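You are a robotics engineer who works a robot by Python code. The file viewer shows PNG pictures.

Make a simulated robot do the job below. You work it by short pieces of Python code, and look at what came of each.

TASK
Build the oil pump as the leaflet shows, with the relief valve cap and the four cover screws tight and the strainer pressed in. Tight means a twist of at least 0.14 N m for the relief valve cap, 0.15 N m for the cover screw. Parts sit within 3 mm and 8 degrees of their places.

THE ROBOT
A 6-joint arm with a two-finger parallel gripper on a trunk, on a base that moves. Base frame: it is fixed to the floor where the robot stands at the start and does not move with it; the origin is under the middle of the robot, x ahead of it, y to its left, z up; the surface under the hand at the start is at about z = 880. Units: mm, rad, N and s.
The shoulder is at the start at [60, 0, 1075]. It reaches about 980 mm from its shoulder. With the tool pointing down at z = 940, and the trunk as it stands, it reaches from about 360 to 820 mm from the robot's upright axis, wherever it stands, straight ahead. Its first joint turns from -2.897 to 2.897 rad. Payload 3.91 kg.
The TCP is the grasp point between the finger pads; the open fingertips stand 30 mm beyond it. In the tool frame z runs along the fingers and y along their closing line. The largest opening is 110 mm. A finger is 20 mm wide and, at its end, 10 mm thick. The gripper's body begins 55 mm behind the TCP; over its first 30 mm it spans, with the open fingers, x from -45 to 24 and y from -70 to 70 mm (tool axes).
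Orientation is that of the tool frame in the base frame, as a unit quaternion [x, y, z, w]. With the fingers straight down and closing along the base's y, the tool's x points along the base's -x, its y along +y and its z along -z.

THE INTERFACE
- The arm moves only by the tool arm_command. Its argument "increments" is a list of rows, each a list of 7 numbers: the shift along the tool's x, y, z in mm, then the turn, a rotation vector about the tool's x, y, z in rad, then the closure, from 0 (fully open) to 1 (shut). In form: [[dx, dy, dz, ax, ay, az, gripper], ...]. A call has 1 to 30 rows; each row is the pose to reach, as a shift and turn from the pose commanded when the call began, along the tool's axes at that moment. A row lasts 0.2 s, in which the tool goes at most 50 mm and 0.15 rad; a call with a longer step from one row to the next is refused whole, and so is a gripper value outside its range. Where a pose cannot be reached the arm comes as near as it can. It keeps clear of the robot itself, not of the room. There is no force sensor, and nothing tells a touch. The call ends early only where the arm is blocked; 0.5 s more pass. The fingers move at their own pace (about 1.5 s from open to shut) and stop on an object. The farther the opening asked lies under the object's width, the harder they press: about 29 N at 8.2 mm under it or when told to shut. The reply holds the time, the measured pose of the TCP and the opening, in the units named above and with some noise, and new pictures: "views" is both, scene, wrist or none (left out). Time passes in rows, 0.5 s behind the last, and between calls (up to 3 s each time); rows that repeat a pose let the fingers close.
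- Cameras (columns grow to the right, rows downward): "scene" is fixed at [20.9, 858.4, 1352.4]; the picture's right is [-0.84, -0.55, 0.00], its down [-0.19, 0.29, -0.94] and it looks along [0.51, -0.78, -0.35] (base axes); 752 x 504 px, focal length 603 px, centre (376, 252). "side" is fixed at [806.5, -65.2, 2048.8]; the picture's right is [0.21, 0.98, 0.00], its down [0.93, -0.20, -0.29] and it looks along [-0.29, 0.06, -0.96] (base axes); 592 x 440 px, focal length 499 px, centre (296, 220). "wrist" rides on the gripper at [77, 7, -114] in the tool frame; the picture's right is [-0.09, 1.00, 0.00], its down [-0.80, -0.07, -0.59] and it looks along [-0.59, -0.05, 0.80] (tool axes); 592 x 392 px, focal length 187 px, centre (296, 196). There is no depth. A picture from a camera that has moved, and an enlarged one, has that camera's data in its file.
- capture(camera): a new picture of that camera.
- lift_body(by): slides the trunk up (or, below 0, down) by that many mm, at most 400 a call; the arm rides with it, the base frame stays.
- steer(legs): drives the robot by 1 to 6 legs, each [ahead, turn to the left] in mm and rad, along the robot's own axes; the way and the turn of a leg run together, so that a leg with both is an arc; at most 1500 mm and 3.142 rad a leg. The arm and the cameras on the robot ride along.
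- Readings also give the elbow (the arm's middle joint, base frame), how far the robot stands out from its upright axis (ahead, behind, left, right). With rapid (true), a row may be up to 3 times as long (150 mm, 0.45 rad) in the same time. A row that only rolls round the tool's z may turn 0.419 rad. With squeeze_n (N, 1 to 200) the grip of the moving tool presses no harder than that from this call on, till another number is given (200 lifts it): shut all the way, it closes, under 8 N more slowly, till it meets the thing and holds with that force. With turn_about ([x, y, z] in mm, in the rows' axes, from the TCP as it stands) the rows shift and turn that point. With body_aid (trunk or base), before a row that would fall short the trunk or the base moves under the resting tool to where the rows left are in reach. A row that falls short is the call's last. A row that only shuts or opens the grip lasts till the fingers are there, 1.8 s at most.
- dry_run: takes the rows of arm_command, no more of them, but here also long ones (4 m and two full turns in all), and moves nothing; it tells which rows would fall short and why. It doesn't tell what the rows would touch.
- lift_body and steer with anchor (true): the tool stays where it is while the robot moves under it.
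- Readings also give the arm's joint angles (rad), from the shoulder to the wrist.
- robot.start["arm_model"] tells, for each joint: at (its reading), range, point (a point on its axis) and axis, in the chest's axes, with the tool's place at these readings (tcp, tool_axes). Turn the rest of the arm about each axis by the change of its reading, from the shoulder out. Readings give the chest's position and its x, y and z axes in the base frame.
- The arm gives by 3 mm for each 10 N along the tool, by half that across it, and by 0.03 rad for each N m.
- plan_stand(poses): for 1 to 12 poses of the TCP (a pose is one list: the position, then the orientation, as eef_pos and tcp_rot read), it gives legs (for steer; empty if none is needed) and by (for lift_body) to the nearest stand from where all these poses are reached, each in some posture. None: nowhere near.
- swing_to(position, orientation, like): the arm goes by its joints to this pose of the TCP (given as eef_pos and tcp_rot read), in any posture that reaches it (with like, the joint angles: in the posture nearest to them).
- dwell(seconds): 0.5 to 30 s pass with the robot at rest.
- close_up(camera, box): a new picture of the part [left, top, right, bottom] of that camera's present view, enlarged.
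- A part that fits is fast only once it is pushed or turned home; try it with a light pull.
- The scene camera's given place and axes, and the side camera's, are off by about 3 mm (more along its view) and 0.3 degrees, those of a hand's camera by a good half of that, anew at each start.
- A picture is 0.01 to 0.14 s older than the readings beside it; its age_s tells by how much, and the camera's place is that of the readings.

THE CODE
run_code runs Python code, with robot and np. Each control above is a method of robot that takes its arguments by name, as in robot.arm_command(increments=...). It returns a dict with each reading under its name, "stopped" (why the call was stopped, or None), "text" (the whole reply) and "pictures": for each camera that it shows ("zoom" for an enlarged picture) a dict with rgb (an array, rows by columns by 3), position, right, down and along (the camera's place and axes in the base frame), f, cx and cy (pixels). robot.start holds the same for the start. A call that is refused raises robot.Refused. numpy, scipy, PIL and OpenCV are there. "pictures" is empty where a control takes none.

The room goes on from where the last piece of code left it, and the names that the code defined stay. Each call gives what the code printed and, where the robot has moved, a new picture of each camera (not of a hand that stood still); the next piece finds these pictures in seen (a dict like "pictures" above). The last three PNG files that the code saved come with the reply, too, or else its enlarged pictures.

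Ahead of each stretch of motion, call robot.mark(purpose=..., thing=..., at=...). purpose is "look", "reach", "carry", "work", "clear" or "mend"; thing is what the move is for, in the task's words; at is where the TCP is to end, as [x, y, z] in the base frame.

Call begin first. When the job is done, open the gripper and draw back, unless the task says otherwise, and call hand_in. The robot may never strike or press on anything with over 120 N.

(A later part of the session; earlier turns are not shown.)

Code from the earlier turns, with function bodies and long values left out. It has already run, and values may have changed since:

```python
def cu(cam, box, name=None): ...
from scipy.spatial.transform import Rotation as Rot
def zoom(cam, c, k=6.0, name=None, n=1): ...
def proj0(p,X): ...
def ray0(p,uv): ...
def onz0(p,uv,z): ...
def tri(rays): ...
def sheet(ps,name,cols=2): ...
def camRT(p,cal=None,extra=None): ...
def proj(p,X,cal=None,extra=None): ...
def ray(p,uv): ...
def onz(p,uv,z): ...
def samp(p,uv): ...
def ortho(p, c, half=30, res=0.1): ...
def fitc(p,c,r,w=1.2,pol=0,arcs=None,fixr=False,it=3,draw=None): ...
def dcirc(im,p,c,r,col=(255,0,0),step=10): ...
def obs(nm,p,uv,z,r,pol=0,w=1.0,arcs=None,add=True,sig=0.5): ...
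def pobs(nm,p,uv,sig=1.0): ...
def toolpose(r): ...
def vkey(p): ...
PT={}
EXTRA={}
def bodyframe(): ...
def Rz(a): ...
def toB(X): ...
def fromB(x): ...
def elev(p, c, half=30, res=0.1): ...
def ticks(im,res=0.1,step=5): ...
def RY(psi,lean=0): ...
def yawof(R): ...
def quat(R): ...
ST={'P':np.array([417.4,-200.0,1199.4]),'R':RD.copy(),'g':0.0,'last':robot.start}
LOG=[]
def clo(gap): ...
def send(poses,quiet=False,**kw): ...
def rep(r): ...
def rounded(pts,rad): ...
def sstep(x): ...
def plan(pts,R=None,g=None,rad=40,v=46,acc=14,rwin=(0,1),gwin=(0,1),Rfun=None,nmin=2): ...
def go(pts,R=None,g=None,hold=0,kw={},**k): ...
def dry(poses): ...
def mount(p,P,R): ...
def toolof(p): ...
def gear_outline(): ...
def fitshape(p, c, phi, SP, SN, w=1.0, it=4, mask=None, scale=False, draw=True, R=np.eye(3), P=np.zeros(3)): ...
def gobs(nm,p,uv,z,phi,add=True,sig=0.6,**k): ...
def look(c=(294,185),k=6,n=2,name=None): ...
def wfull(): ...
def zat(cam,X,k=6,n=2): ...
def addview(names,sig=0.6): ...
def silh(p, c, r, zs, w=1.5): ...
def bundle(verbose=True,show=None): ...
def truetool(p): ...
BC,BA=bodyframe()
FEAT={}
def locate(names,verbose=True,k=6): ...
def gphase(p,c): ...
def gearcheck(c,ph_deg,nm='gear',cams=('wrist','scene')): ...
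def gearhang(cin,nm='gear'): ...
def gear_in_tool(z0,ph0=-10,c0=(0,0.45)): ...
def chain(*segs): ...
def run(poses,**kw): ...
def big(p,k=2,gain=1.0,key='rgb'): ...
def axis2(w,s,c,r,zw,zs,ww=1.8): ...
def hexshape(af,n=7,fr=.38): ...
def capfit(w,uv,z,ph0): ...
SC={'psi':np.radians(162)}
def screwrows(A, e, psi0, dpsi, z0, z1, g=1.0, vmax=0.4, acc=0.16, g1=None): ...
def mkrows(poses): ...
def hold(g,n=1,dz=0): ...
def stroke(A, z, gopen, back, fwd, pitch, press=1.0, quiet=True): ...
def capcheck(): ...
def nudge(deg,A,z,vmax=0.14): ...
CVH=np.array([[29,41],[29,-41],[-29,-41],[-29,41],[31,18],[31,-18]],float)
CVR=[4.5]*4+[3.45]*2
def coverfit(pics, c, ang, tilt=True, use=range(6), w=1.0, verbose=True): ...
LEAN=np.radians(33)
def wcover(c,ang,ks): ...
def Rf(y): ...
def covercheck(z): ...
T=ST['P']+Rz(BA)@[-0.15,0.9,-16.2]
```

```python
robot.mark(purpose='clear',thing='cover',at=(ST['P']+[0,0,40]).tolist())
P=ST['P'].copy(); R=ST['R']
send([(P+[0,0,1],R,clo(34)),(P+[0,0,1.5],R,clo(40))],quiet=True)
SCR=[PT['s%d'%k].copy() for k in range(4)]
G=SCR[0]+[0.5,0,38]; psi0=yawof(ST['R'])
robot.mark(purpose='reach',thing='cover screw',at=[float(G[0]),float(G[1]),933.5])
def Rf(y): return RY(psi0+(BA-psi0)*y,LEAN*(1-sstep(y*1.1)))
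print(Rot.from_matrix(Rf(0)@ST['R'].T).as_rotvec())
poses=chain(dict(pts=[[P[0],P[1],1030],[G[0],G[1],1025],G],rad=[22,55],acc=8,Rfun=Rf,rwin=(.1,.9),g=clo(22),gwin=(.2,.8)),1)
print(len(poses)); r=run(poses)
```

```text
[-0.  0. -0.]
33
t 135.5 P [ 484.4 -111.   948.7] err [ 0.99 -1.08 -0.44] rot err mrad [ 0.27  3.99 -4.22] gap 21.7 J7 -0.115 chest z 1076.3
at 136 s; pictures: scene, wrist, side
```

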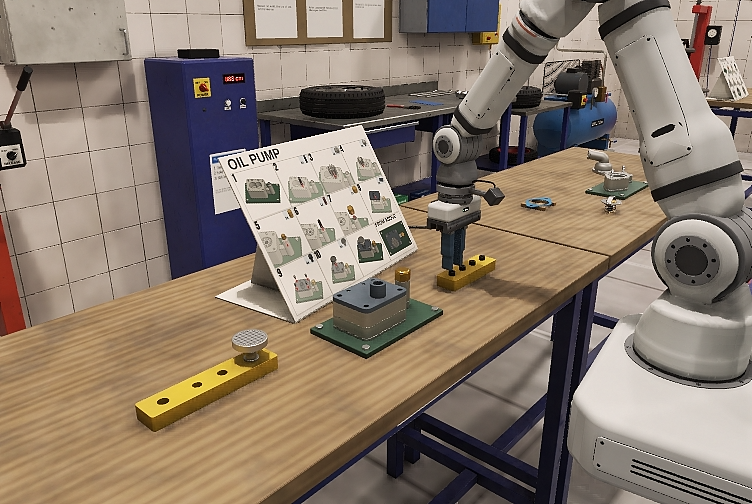

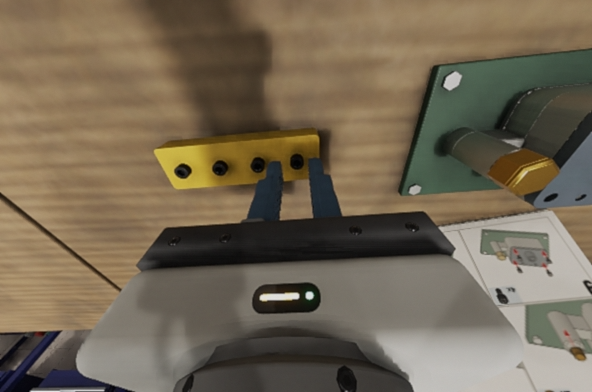

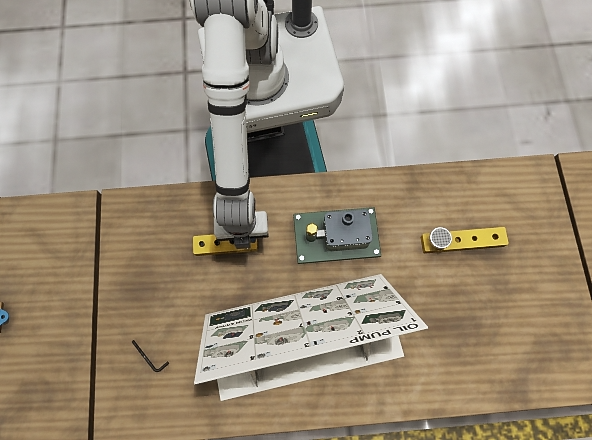

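```python
CVc,CVR_,CVa=covercheck(8)
for k in range(6): FEAT['c%d'%k]=(CVc+CVR_@np.r_[CVH[k],0],CVR[k],1,None)
def headfit(X,w=None,ww=1.2):
    # far half of the head's outline against its background
    w=w or zat('wrist',X); P,R=truetool(w); d=np.degrees(yawof(R))
    cc,rr,res=fitc(w,X-[0,0,0.5],6.5,ww,0,arcs=[(d-95,d+95)],it=4,draw=w['dr']); e=R.T@(cc+[0,0,.5]-P)
    print('head',cc,'r %.2f res %.3f'%(rr,res),'in tool',e); return cc,e,w
P,R=locate(['c1','c2','c5','c0'])
cc,e,w=headfit(SCR[0]); s=zat('scene',SCR[0])
sheet([big(w,1.3,1.5,'dr'),s['rgb']],'b.png')
```

```text
cover [514.97 124.13 946.66] tilt mrad [0.02 1.74] yaw -7.788364253314466 n 12 max px 0.20391462578970732
in body [-0.19  0.27  7.8 ] dyaw -0.006018281054173438 dowel holes [array([30.8 , 18.26, -0.26]), array([ 30.8 , -17.74,  -0.25])]
c2 out of view
c0 out of view
tool [ 484.15 -111.33  949.34] body [   1.16 -237.19   10.47] err [ 0.73 -1.41  0.2 ] rot [ 1.88  5.36 -4.82] px res 0.2691555211326886 extra [ 0.47 -0.32  1.07]
head [ 482.88 -109.75  910.64] r 6.37 res 0.015 in tool [ 1.26  1.34 38.21]
at 136 s; pictures: a.png, b.png
```

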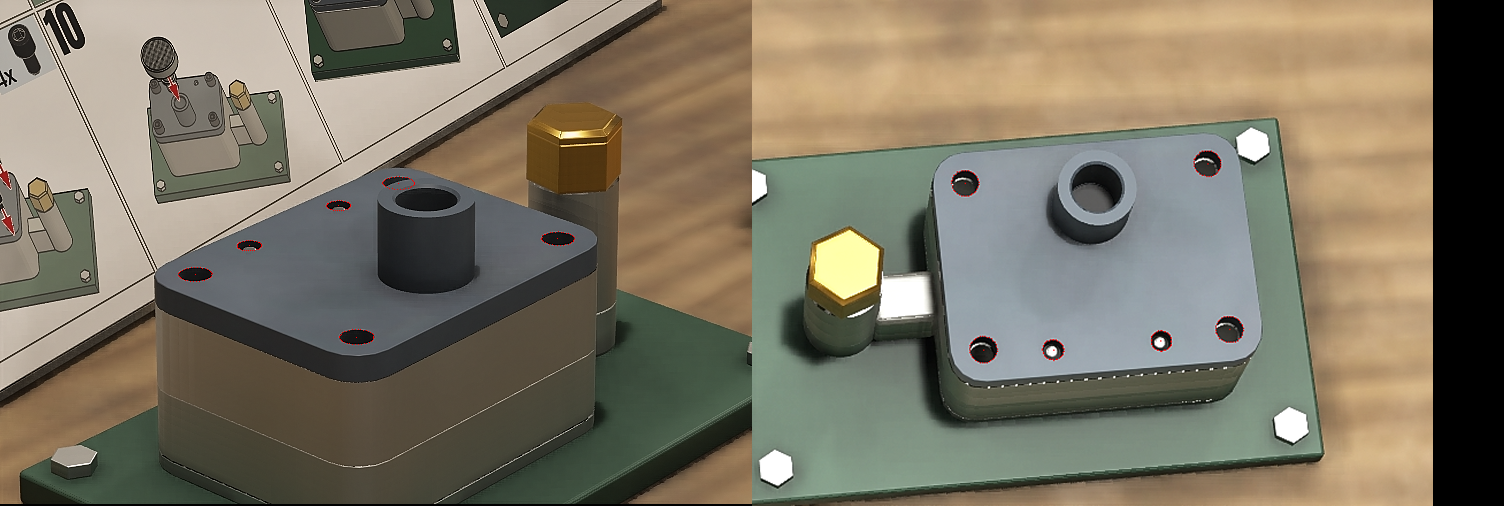

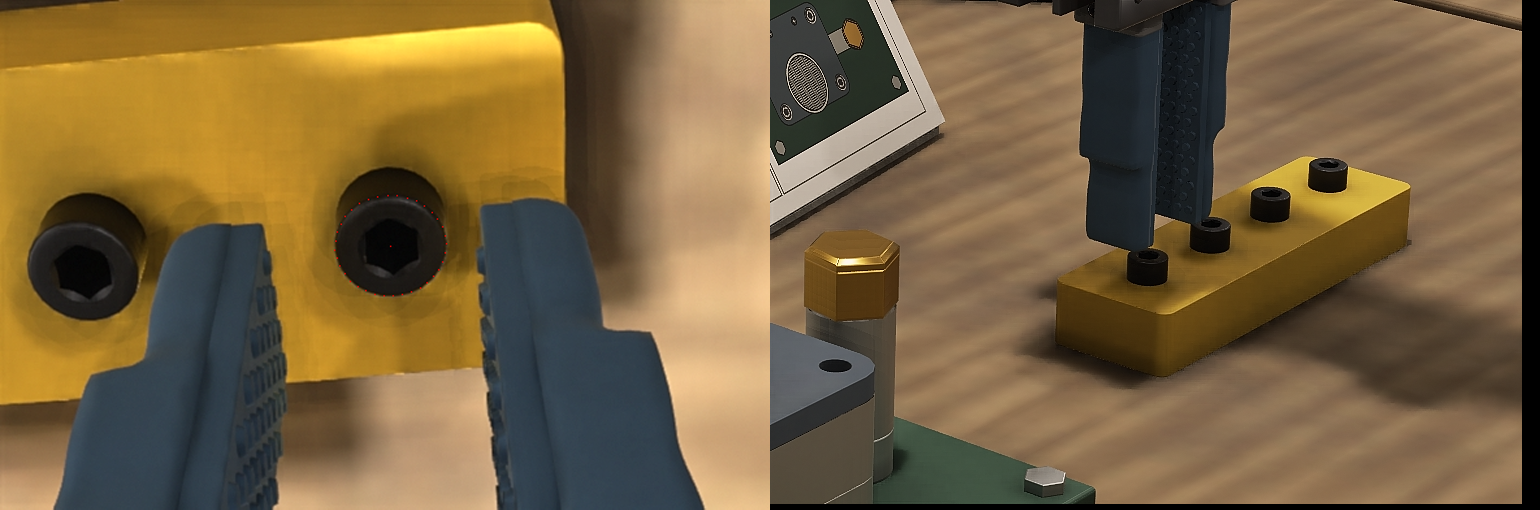

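```python
def grab(d):
    T=ST['P']+ST['R']@np.array(d)
    poses=plan([T],acc=5); poses+=[(T,ST['R'],ST['g']),(T,ST['R'],1.0),(T,ST['R'],1.0)]
    return send(poses)
r=grab([1.0,1.1,15.2])
```

```text
t 137.3 P [ 482.7 -109.9  934. ] err [ 0.13 -1.2   0.06] rot err mrad [ 0.27  3.99 -4.22] gap 11.5 J7 -0.112 chest z 1076.4
at 137 s; pictures: scene, wrist, side
```

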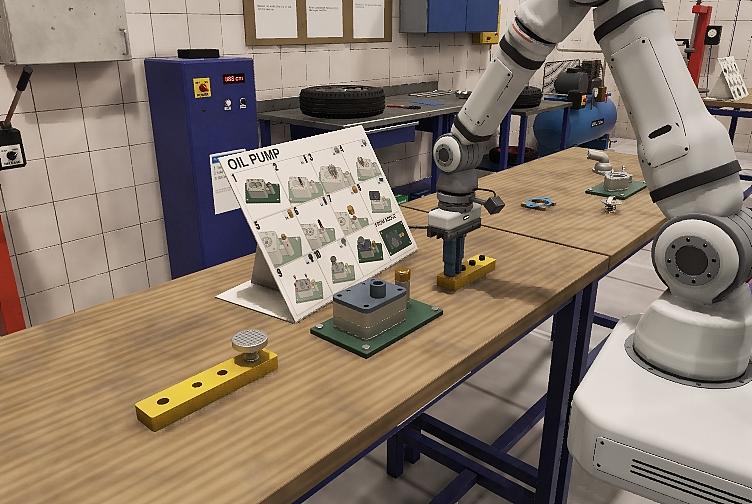

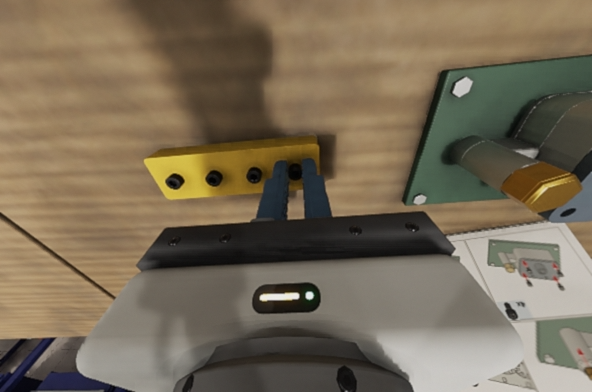

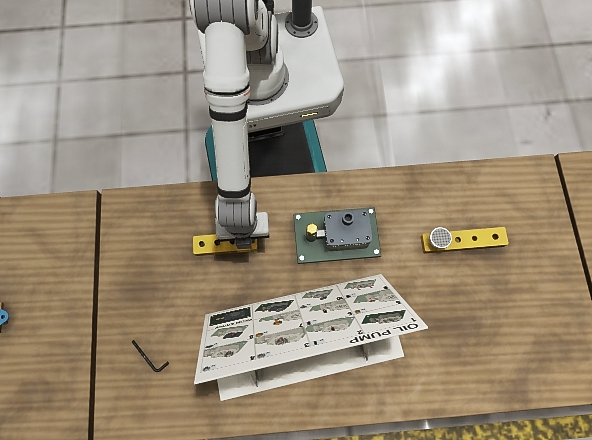

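```python
def ingrip(z0):
    w=zoom('wrist',(295,172),6,n=2); w['extra']=None; w['dr']=w['rgb'].copy(); P,R=truetool(w); d=np.degrees(yawof(R))
    cc,rr,res=fitc(w,P+R@np.array([0,0,z0+.5]),6.38,1.3,0,arcs=[(d-55,d+55)],it=4,fixr=True,draw=w['dr']); e=R.T@(cc+[0,0,.5]-P)
    print('head in tool',e,res); return e,w
P,R=locate(['c1','c5'])
e,w=ingrip(P[2]-SCR[0][2]); s=zat('scene',SCR[0])
sheet([big(w,1.3,1.5,'dr'),elev(s,SCR[0],25)],'b.png')
```

```text
c5 out of view
tool [ 481.75 -109.91  935.22] body [  -1.41 -236.11   -3.65] err [-0.82 -1.21  1.28] rot [ 1.32  4.38 -4.16] px res 0.07663322153715058 extra [ 1.25 -0.38  0.97]
head in tool [ 0.77  0.16 24.08] 0.021162863851066582
at 137 s; pictures: b.png
```

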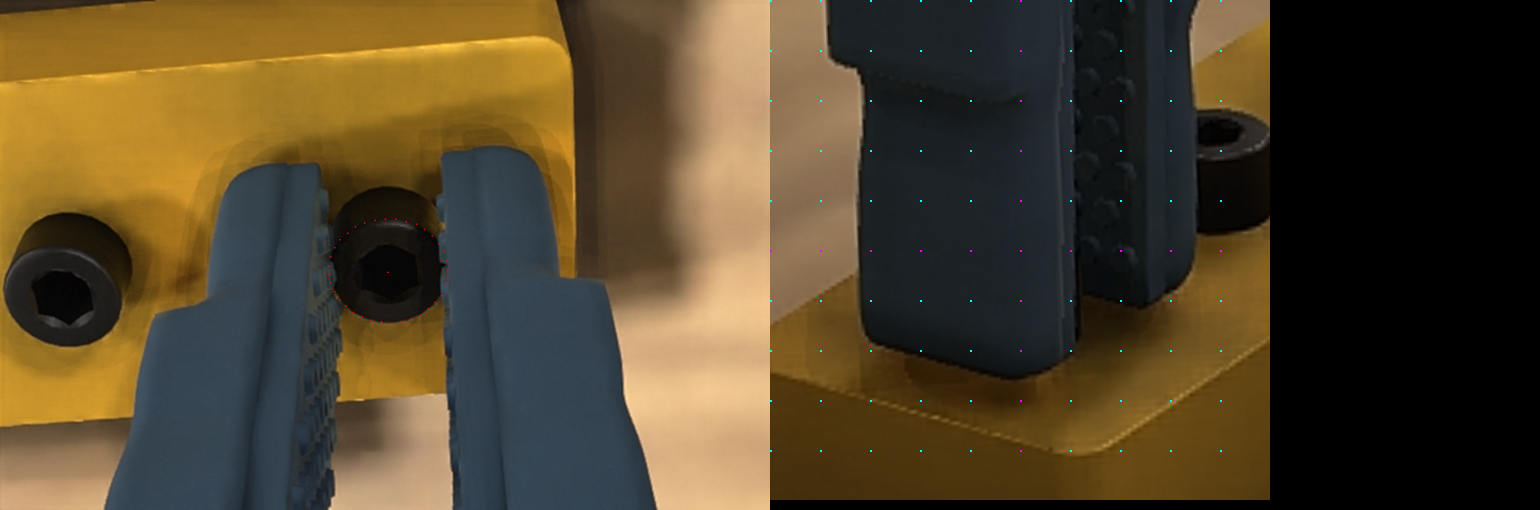

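```python
def trap(t,ta):
    t=np.clip(t,0,1); vm=1/(1-ta)
    return np.where(t<ta,0.5*vm*t*t/ta,np.where(t>1-ta,1-0.5*vm*(1-t)**2/ta,vm*(t-ta/2)))
def swing(pts,psi1,g=None,rad=40,skip=(0,0),gwin=(0,1),v=44,ta=0.28):
    # flowing path with the yaw spread evenly over the time; skip = rows without turning at the start and the end
    C=rounded([ST['P']]+list(pts),rad); s=np.r_[0,np.cumsum(np.linalg.norm(np.diff(C,axis=0),axis=1))]; L=s[-1]
    psi0=SC['psi']; g1=ST['g'] if g is None else g
    n=max(int(np.ceil(abs(psi1-psi0)/0.146+1.5))+sum(skip),int(np.ceil(L/v/(1-ta))),6); m=n-sum(skip)
    out=[]
    for i in range(1,n+1):
        x=float(trap(i/n,ta)); y=float(trap((i-skip[0])/m,1.5/m))
        out.append((np.array([np.interp(x*L,s,C[:,k]) for k in range(3)]),RY(psi0+(psi1-psi0)*y),float(ST['g']+(g1-ST['g'])*np.clip((x-gwin[0])/(gwin[1]-gwin[0]),0,1))))
    return out
def psirange(X):
    az=np.arctan2(X[1],X[0]-60); return az+2.80,az-2.80
HOLE={k:np.r_[PT[n_][:2],CVc[2]] for k,n_ in enumerate(['hFL','hFR','hNR','hNL'])}
for k in HOLE: HOLE[k][:2]=(HOLE[k][:2]+FEAT['c%d'%k][0][:2])/2
SC['psi']=yawof(ST['R'])
def carry_screw(k,e,hz):
    Hh=HOLE[k]; psi1=psirange(Hh)[0]; R=RY(psi1)
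    T=Hh+[0,0,hz]-R@np.array([e[0],e[1],0])+[0.7,0.3,0]
    robot.mark(purpose='carry',thing='cover screw',at=[float(T[0]),float(T[1]),float(Hh[2]+38)])
    P=ST['P'].copy()
    poses=swing([[P[0],P[1],1035],[T[0],T[1],1035],T],psi1,rad=[55,26],skip=(2,1))
    print(len(poses)); r=run(poses); SC['psi']=psi1; return r
r=carry_screw(1,e,55.5)
```

```text
26
t 142.8 P [ 539.5   79.5 1000.8] err [ 1.32 -0.54 -1.36] rot err mrad [ 1.99 -0.18 -3.29] gap 11.5 J7 -2.8 chest z 1076.3
at 143 s; pictures: scene, wrist, side
```

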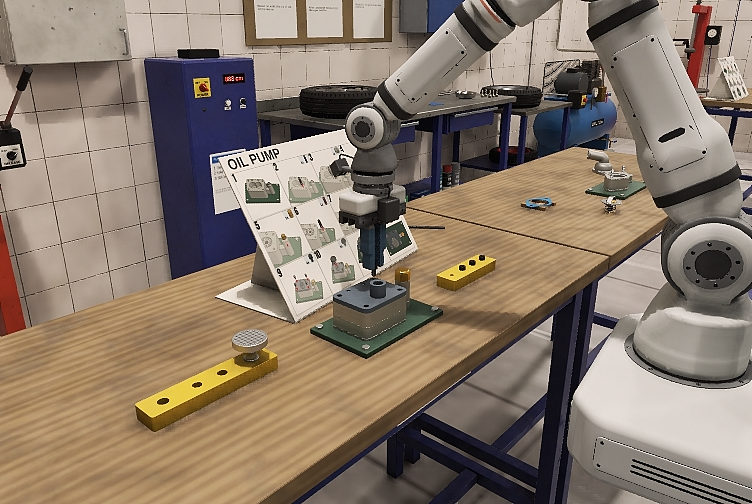

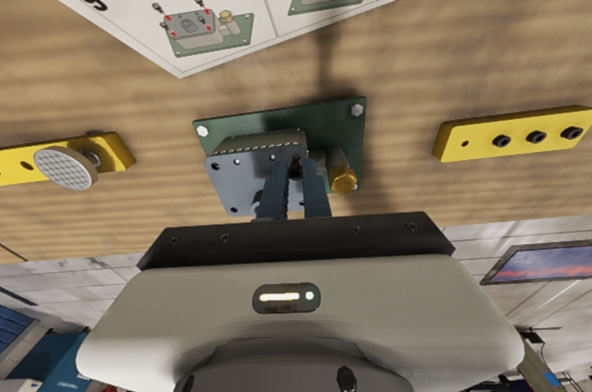

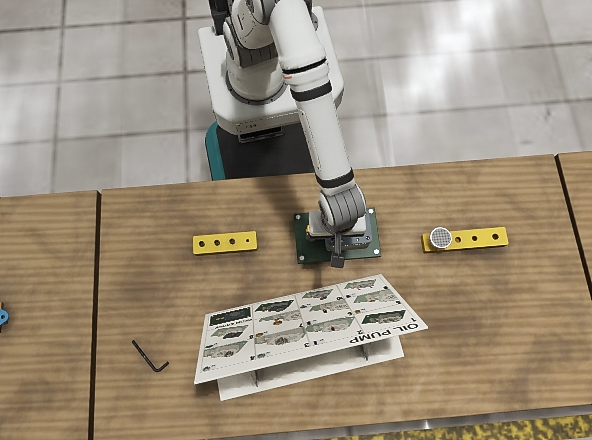

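```python
P,R=locate(['c0','c3','c4','c5'])
Hh=HOLE[1]
w=zat('wrist',Hh+[0,0,15]); s=zat('scene',Hh+[0,0,15])
print('by tool',P+R@np.array([e[0],e[1],45])-Hh)
print(silh(s,Hh,4,[Hh[2]+12,Hh[2]+15,Hh[2]+18,Hh[2]+21],2.0))
for z in(0,8): dcirc(w['dr'],w,Hh+[0,0,z],4.5-z/16,(0,255,0))
sheet([big(w,1.3,1.8,'dr'),elev(s,Hh+[0,0,15],25)],'a.png')
```

```text
tool [ 537.98   80.32 1001.6 ] body [ 28.55 -40.01  62.73] err [-0.2   0.28 -0.57] rot [ 1.14  2.56 -0.92] px res 0.25333556699965243 extra [ 0.06 -0.02  1.19]
by tool [0.39 0.63 9.93]
(array([-0.83, -0.55,  0.  ]), array([[958.66,   0.55,   3.91],
       [961.66,   0.56,   3.9 ],
       [964.66,   0.65,   3.81],
       [967.66,  -1.3 ,   3.52]]))
at 143 s; pictures: a.png
```

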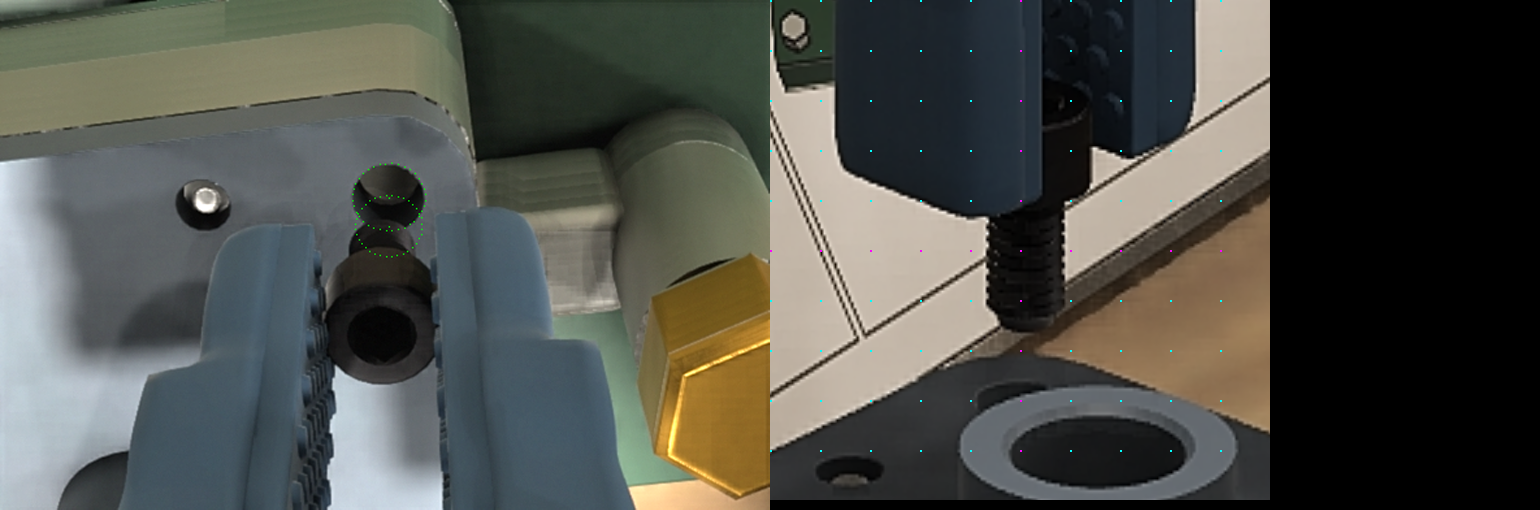

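```python
def screw_meas(Hh,zs,show=True):
    P,R=ST['Pt'],ST['Rt']
    w=zoom('wrist',(295,165),6,n=2); w['extra']=EXTRA[vkey(w)]; w['dr']=w['rgb'].copy(); s=zat('scene',P-[0,0,35]); d=np.degrees(yawof(R))
    cc,rr,res=fitc(w,P+R@np.array([-.3,0,25.]),6.38,1.5,0,arcs=[(d-55,d+55)],it=4,fixr=True,draw=w['dr'])
    o,dv=ray(w,proj(w,cc))
    rt,ee=silh(s,P,4,zs,2.0); lat=np.median(ee[:,1]); print(ee.ravel())
    t=(lat-(o-P)@rt)/(dv@rt); X=o+t*dv+[0,0,.5]
    e=R.T@(X-P); print('head top',X-Hh,'in tool',e,'res',res)
    if show: sheet([big(w,1.3,1.8,'dr'),elev(s,X-[0,0,8],15,.05)],'a.png')
    return X,e
X,e=screw_meas(Hh,Hh[2]+np.array([12,14,16]))
```

```text
[958.66   0.87   3.89 960.66   0.85   3.91 962.66   0.86   3.9 ]
head top [-1.46  1.17 31.29] in tool [-1.2  -0.06 23.65] res 0.0004404076401733903
at 143 s; pictures: a.png
```

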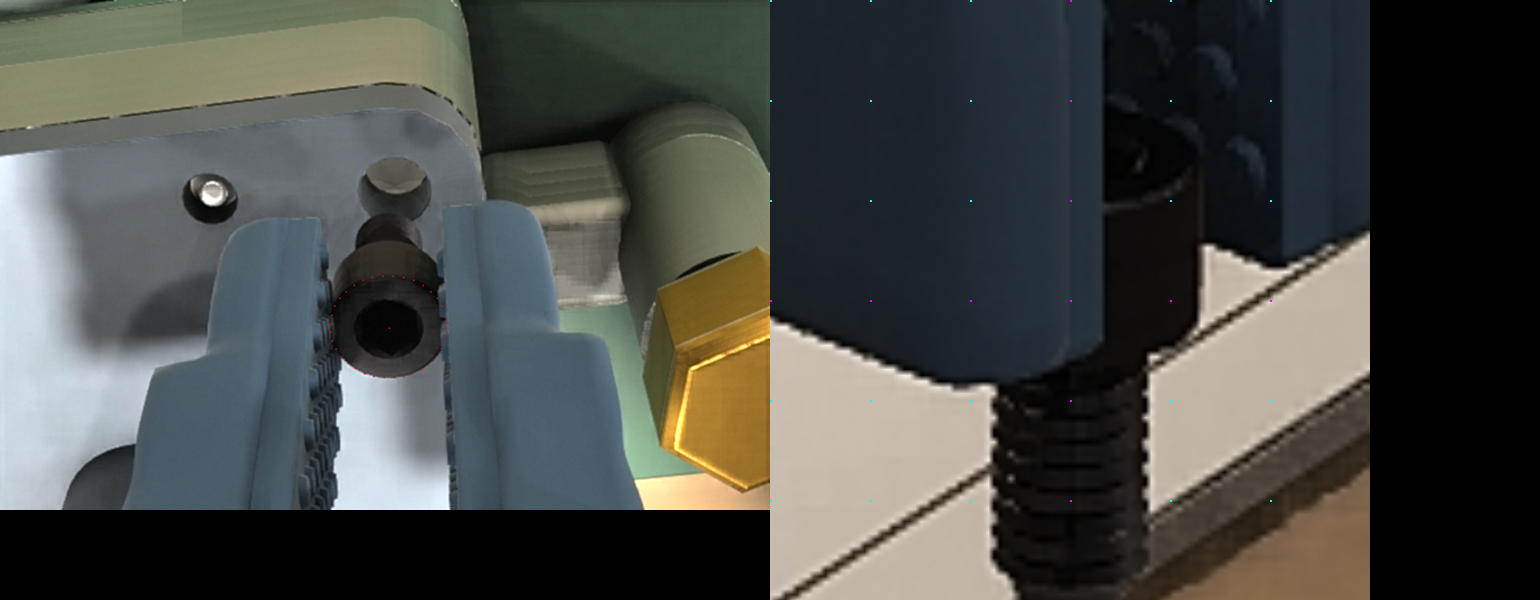

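```python
def ingrip(z0):
    w=zoom('wrist',(295,172),6,n=2); w['extra']=EXTRA.get(vkey(w),np.zeros(6)); w['dr']=w['rgb'].copy(); P,R=truetool(w); d=np.degrees(yawof(R))
    cc,rr,res=fitc(w,P+R@np.array([0,0,z0+.5]),6.38,1.8,0,arcs=[(d-55,d+55)],it=5,fixr=True,draw=w['dr']); e=R.T@(cc+[0,0,.5]-P)
    print('head in tool',e,res); return e,w
T=ST['P']+[1.2,-1.0,-19.0]
r=go([T+[0,0,15],T],rad=2,v=3.5,acc=2.5)
```

```text
t 144.4 P [538.4  79.1 982.6] err [-0.98  0.06 -0.56] rot err mrad [ 3.81 -2.35 -1.29] gap 11.5 J7 -2.801 chest z 1076.4
at 144 s; pictures: scene, wrist, side
```

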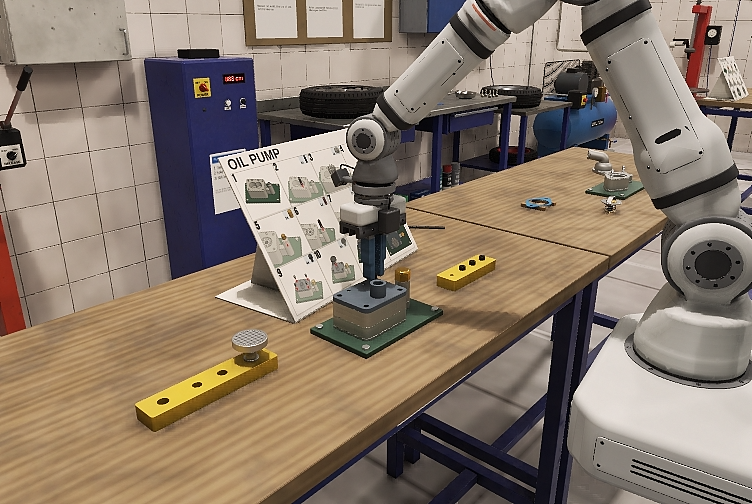

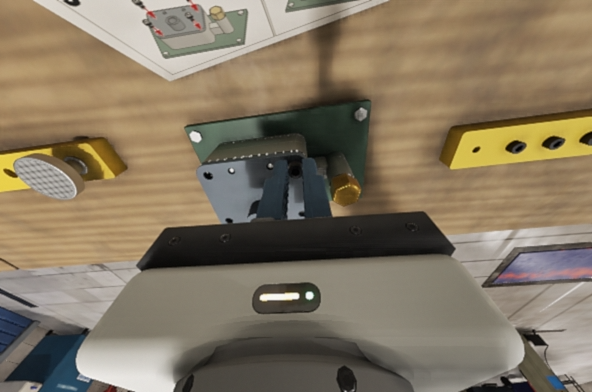

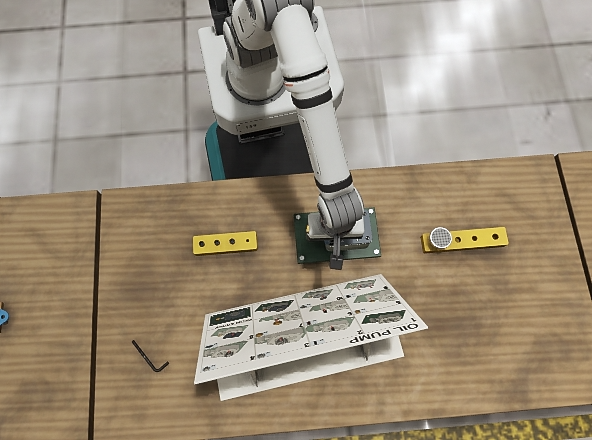

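```python
P,R=locate(['c0','c3','c4','c5']); print('tool over hole',P-Hh,'axis in tool',R.T@(Hh-P))
e2,w=ingrip(24.2); s=zat('scene',Hh+[0,0,10])
sheet([big(w,1.3,1.8,'dr'),elev(s,Hh+[0,0,10],15,.05)],'a.png')
```

```text
tool [538.27  79.48 984.15] body [ 28.94 -40.82  45.28] err [-1.11  0.43  0.99] rot [ 2.52 -1.47  0.05] px res 0.27365124399295837 extra [-0.2  -0.86  0.51]
tool over hole [ 0.06  0.02 37.49] axis in tool [-0.09  0.14 37.49]
head in tool [ 0.34  0.02 24.2 ] 0.030594302158965192
at 144 s; pictures: a.png
```

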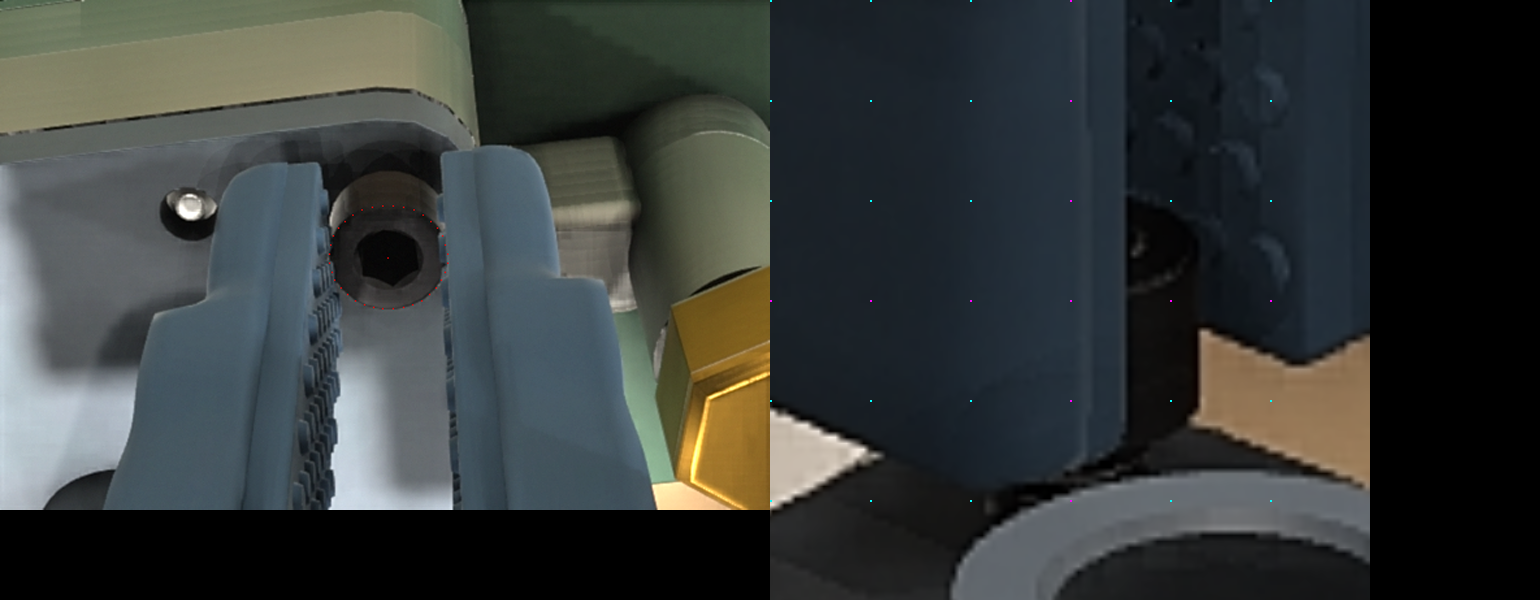

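```python
AXs=Hh+[0.7,-0.1,0]; ph,pl=psirange(Hh)
robot.mark(purpose='work',thing='cover screw',at=[float(Hh[0]),float(Hh[1]),float(Hh[2]+32)])
r=send(screwrows(AXs,(0,0),SC['psi'],pl-SC['psi'],982.0,980.7)); SC['psi']=pl
```

```text
t 148.2 P [538.4  79.4 982.4] err [-0.51  0.05  1.7 ] rot err mrad [-2.94  3.37  1.18] gap 11.5 J7 2.8 chest z 1076.4
at 148 s; pictures: scene, wrist, side
```

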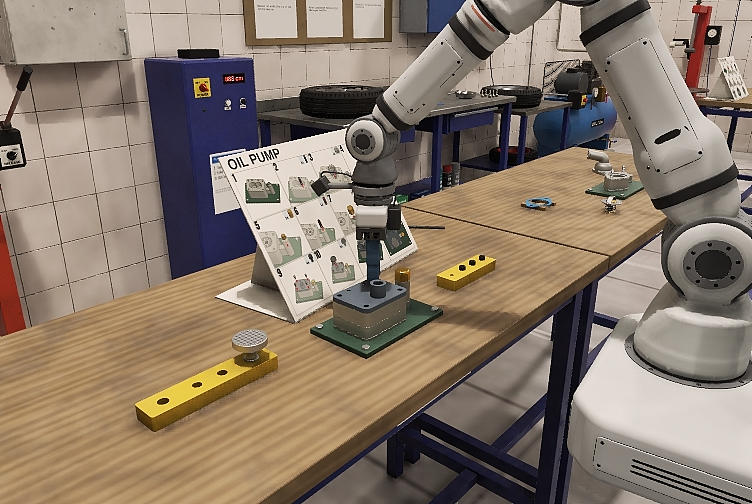

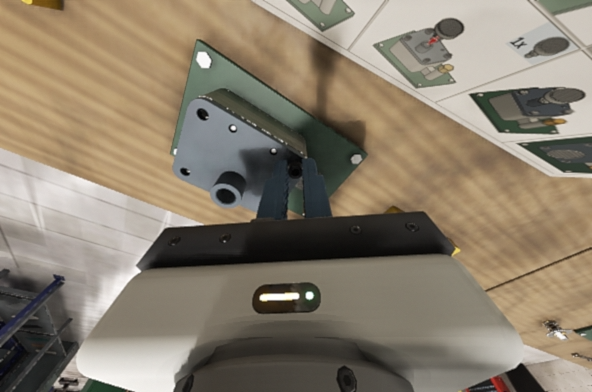

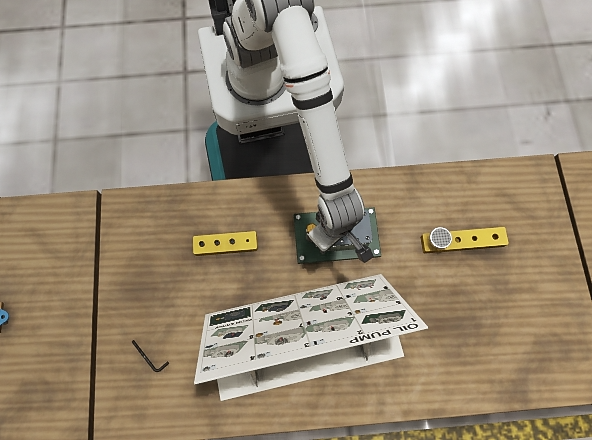

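```python
def screwcheck(Hh,feats):
    P,R=locate(feats); print('tool over hole',P-Hh,'axis in tool',R.T@(Hh-P))
    w=zoom('wrist',(295,170),6,n=2); w['extra']=EXTRA[vkey(w)]; w['dr']=w['rgb'].copy(); d=np.degrees(yawof(R))
    cc,rr,res=fitc(w,np.r_[Hh[:2],P[2]-24],6.38,2.2,0,arcs=[(d-55,d+55)],it=5,fixr=True,draw=w['dr'])
    o,dv=ray(w,proj(w,cc)); t=((Hh-o)[:2]@dv[:2])/(dv[:2]@dv[:2]); X=o+t*dv+[0,0,.5]
    SP,SN=hexshape(6.1,5,.3); best=None
    for a0 in np.radians([0,15,30,45]):
        c2,p2,sc,rs=fitshape(w,X-[0,0,.6],a0,SP,SN,w=0.6,draw=False)
        if best is None or rs<best[0]: best=(rs,p2)
    fitshape(w,X-[0,0,.6],best[1],SP,SN,w=0.5)
    print('head top above cover %.2f'%(X[2]-Hh[2]),'gap %.2f'%(X[2]-Hh[2]-8),'socket abs %.1f rel %.1f (res %.3f)'%(np.degrees(best[1])%60,np.degrees(best[1]-yawof(R))%60,best[0]))
    s=zat('scene',Hh+[0,0,8]); sheet([big(w,1.3,2.2,'dr'),np.clip(elev(s,Hh+[0,0,8],15,.06)*1.6,0,255).astype(np.uint8)],'a.png')
    return X
X=screwcheck(Hh,['c0','c3','c4','c5'])
```

```text
tool [538.29  79.34 982.89] body [ 28.98 -40.95  44.03] err [-0.62 -0.01  2.19] rot [0.41 1.79 1.92] px res 0.5407954663651822 extra [-0.13  0.12  1.08]
tool over hole [ 0.08 -0.11 36.23] axis in tool [ 0.03 -0.09 36.23]
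head top above cover 11.49 gap 3.49 socket abs 2.0 rel 32.9 (res 0.054)
at 148 s; pictures: a.png
```

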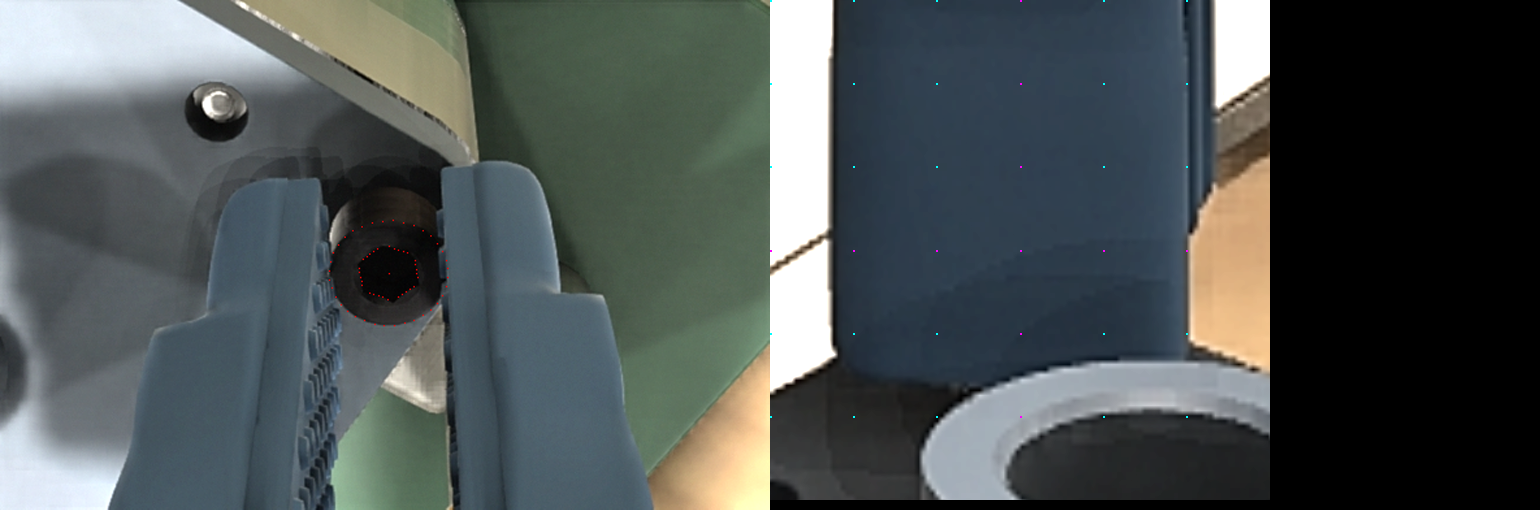

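```python
FULL=ph-pl
stroke(AXs,980.7,clo(20),FULL,FULL,1.25,press=0.6)
r=stroke(AXs,979.6,clo(20),FULL,FULL,1.25,press=0.6,quiet=False)
```

```text
t 166.3 P [539.1  79.3 978.6] err [ 0.19 -0.05  0.71] rot err mrad [ 3.87  1.   -2.69] gap 11.8 J7 2.796 chest z 1076.4
at 166 s; pictures: scene, wrist, side
```

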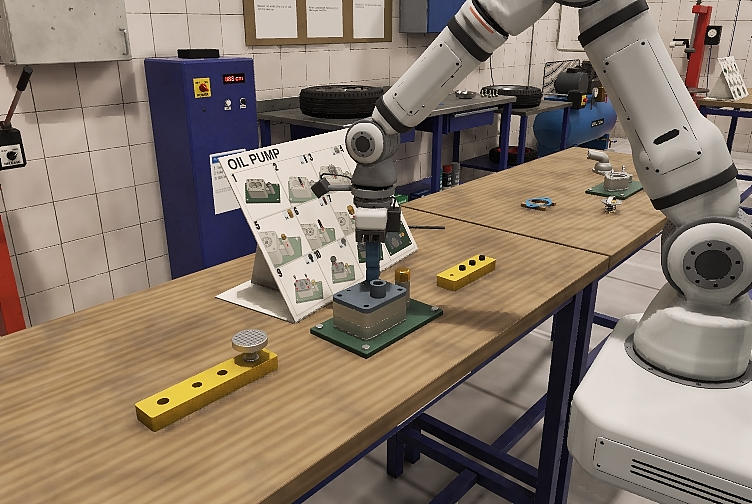

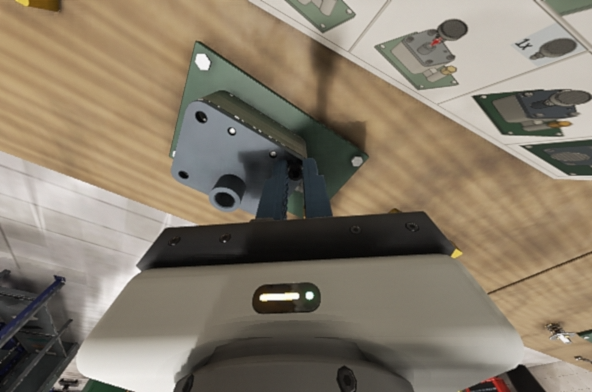

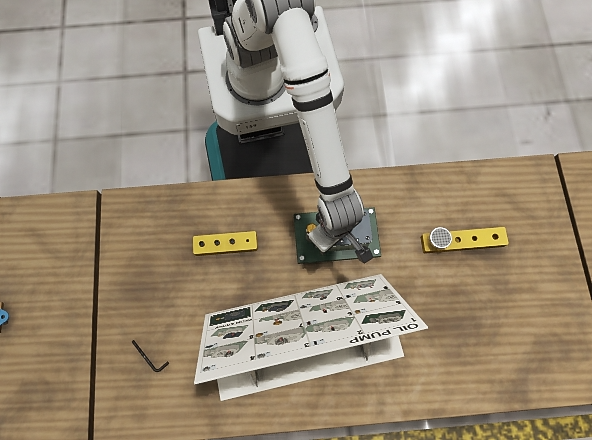

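```python
X=screwcheck(Hh,['c0','c3','c4','c5'])
```

```text
tool [539.16  79.68 978.98] body [ 29.8  -40.5   40.11] err [0.26 0.32 1.09] rot [4.28 1.24 1.45] px res 0.24589625017938488 extra [0.2  0.68 1.02]
tool over hole [ 0.96  0.22 32.31] axis in tool [-0.97 -0.13 32.31]
head top above cover 9.31 gap 1.31 socket abs 24.9 rel 55.8 (res 0.048)
at 166 s; pictures: a.png
```

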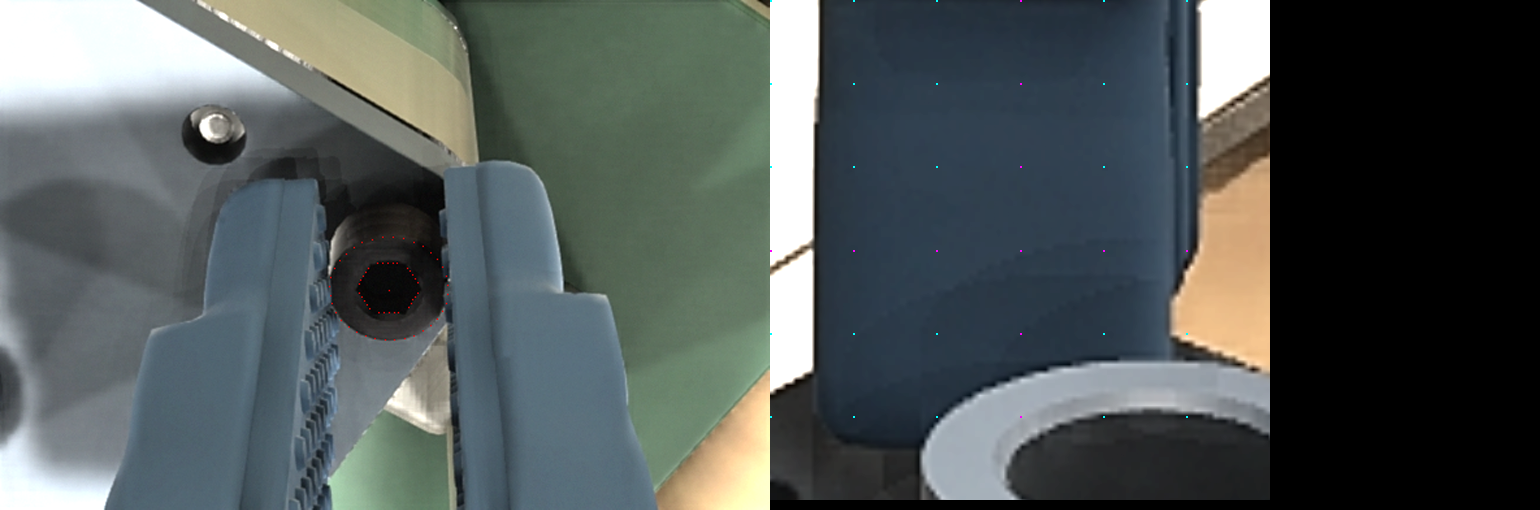

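```python
r=stroke(AXs,978.6,clo(20),FULL,FULL,1.25,press=0.3,quiet=False)
```

```text
t 175.4 P [539.5  79.5 975.9] err [ 0.59  0.15 -1.29] rot err mrad [ 3.87  1.   -0.75] gap 11.7 J7 2.794 chest z 1076.4
at 175 s; pictures: scene, wrist, side
```

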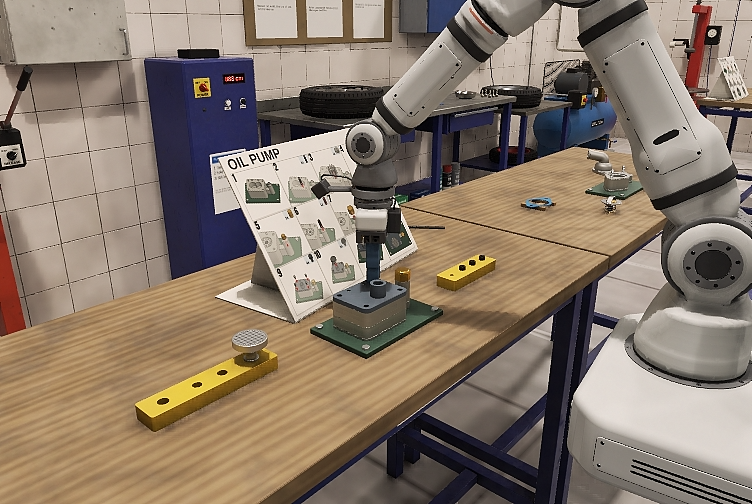

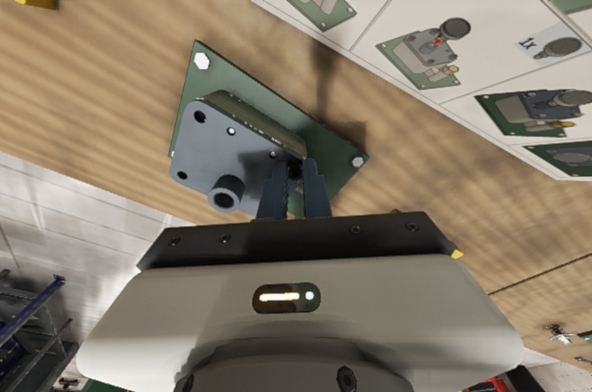

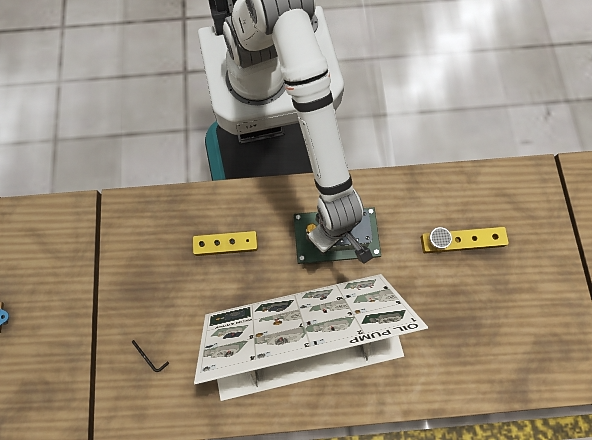

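```python
X=screwcheck(Hh,['c0','c3','c4','c5']); print('free-running socket would be',(24.9-np.degrees(FULL))%60)
```

```text
tool [538.81  79.46 977.35] body [ 29.48 -40.76  38.48] err [-0.1   0.11  0.17] rot [3.42 1.8  2.63] px res 0.3726690377744717 extra [-0.73  1.25  0.93]
tool over hole [ 0.6   0.01 30.69] axis in tool [-0.53 -0.17 30.69]
head top above cover 8.40 gap 0.40 socket abs 5.7 rel 36.6 (res 0.046)
free-running socket would be 4.043634726739015
at 175 s; pictures: a.png
```

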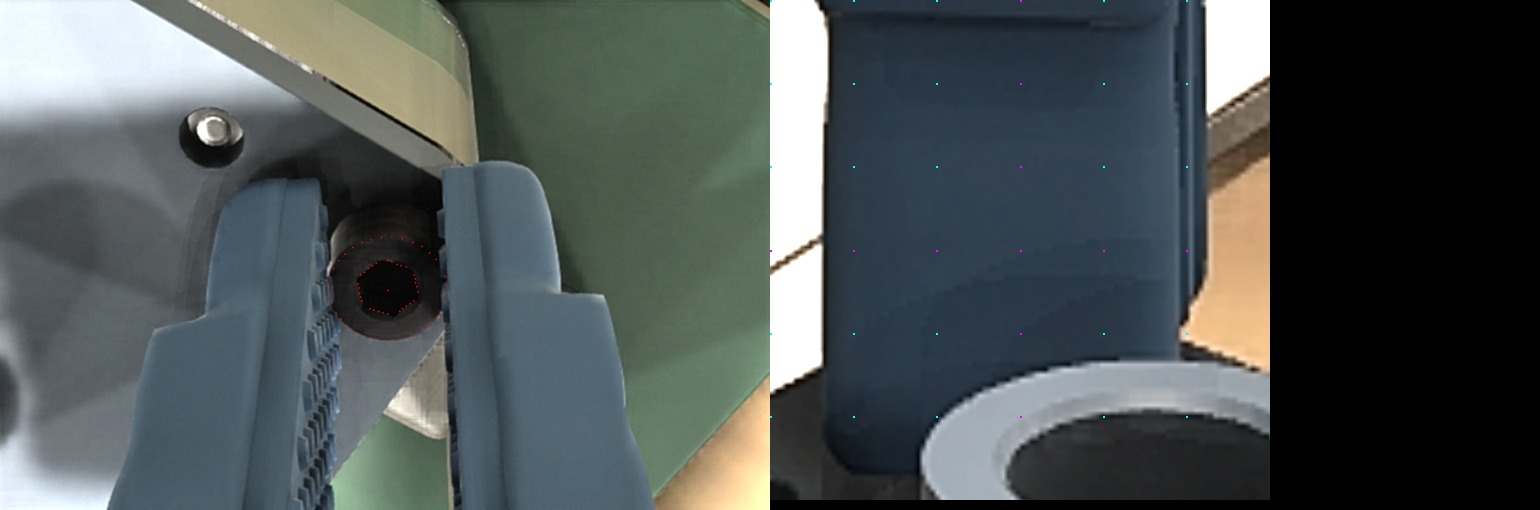

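```python
r=stroke(AXs,977.8,clo(20),np.radians(230),np.radians(200),0.6,press=0.2,quiet=False)
print([ (l[2]['joint angles'][6],l[2]['joint angles'][0]) for l in LOG[-2:]])
```

```text
t 182.8 P [539.4  79.4 975.4] err [ 0.49  0.05 -1.87] rot err mrad [-1.97  3.48  1.26] gap 12.1 J7 2.276 chest z 1076.3
[(-1.213, -0.164), (2.276, -0.164)]
at 183 s; pictures: scene, wrist, side
```

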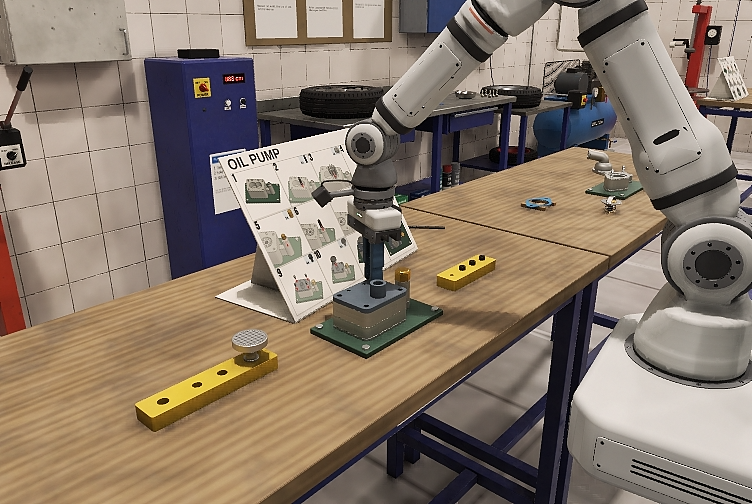

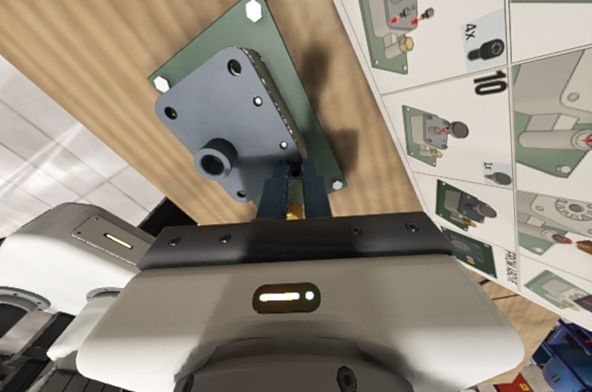

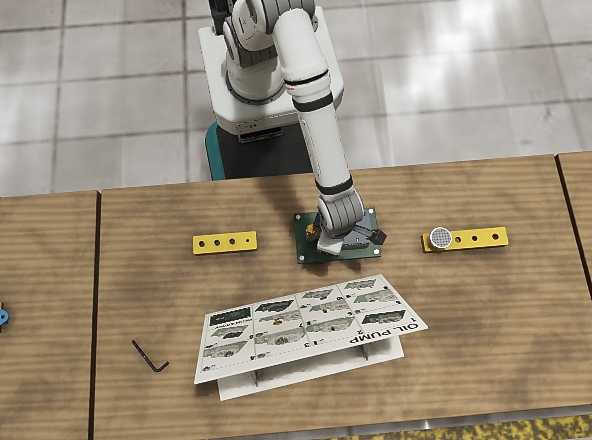

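```python
X=screwcheck(Hh,['c0','c3','c4','c5']); print('free-running socket would be',(5.7-200)%60)
```

```text
tool [538.44  79.21 977.49] body [ 29.15 -41.05  38.62] err [-0.46 -0.14  0.22] rot [-0.63  2.55  4.57] px res 0.48482657350564295 extra [-0.47 -0.8   0.43]
tool over hole [ 0.24 -0.24 30.82] axis in tool [ 0.14 -0.27 30.82]
head top above cover 6.08 gap -1.92 socket abs 26.6 rel 27.4 (res 0.139)
free-running socket would be 45.69999999999999
at 183 s; pictures: a.png
```

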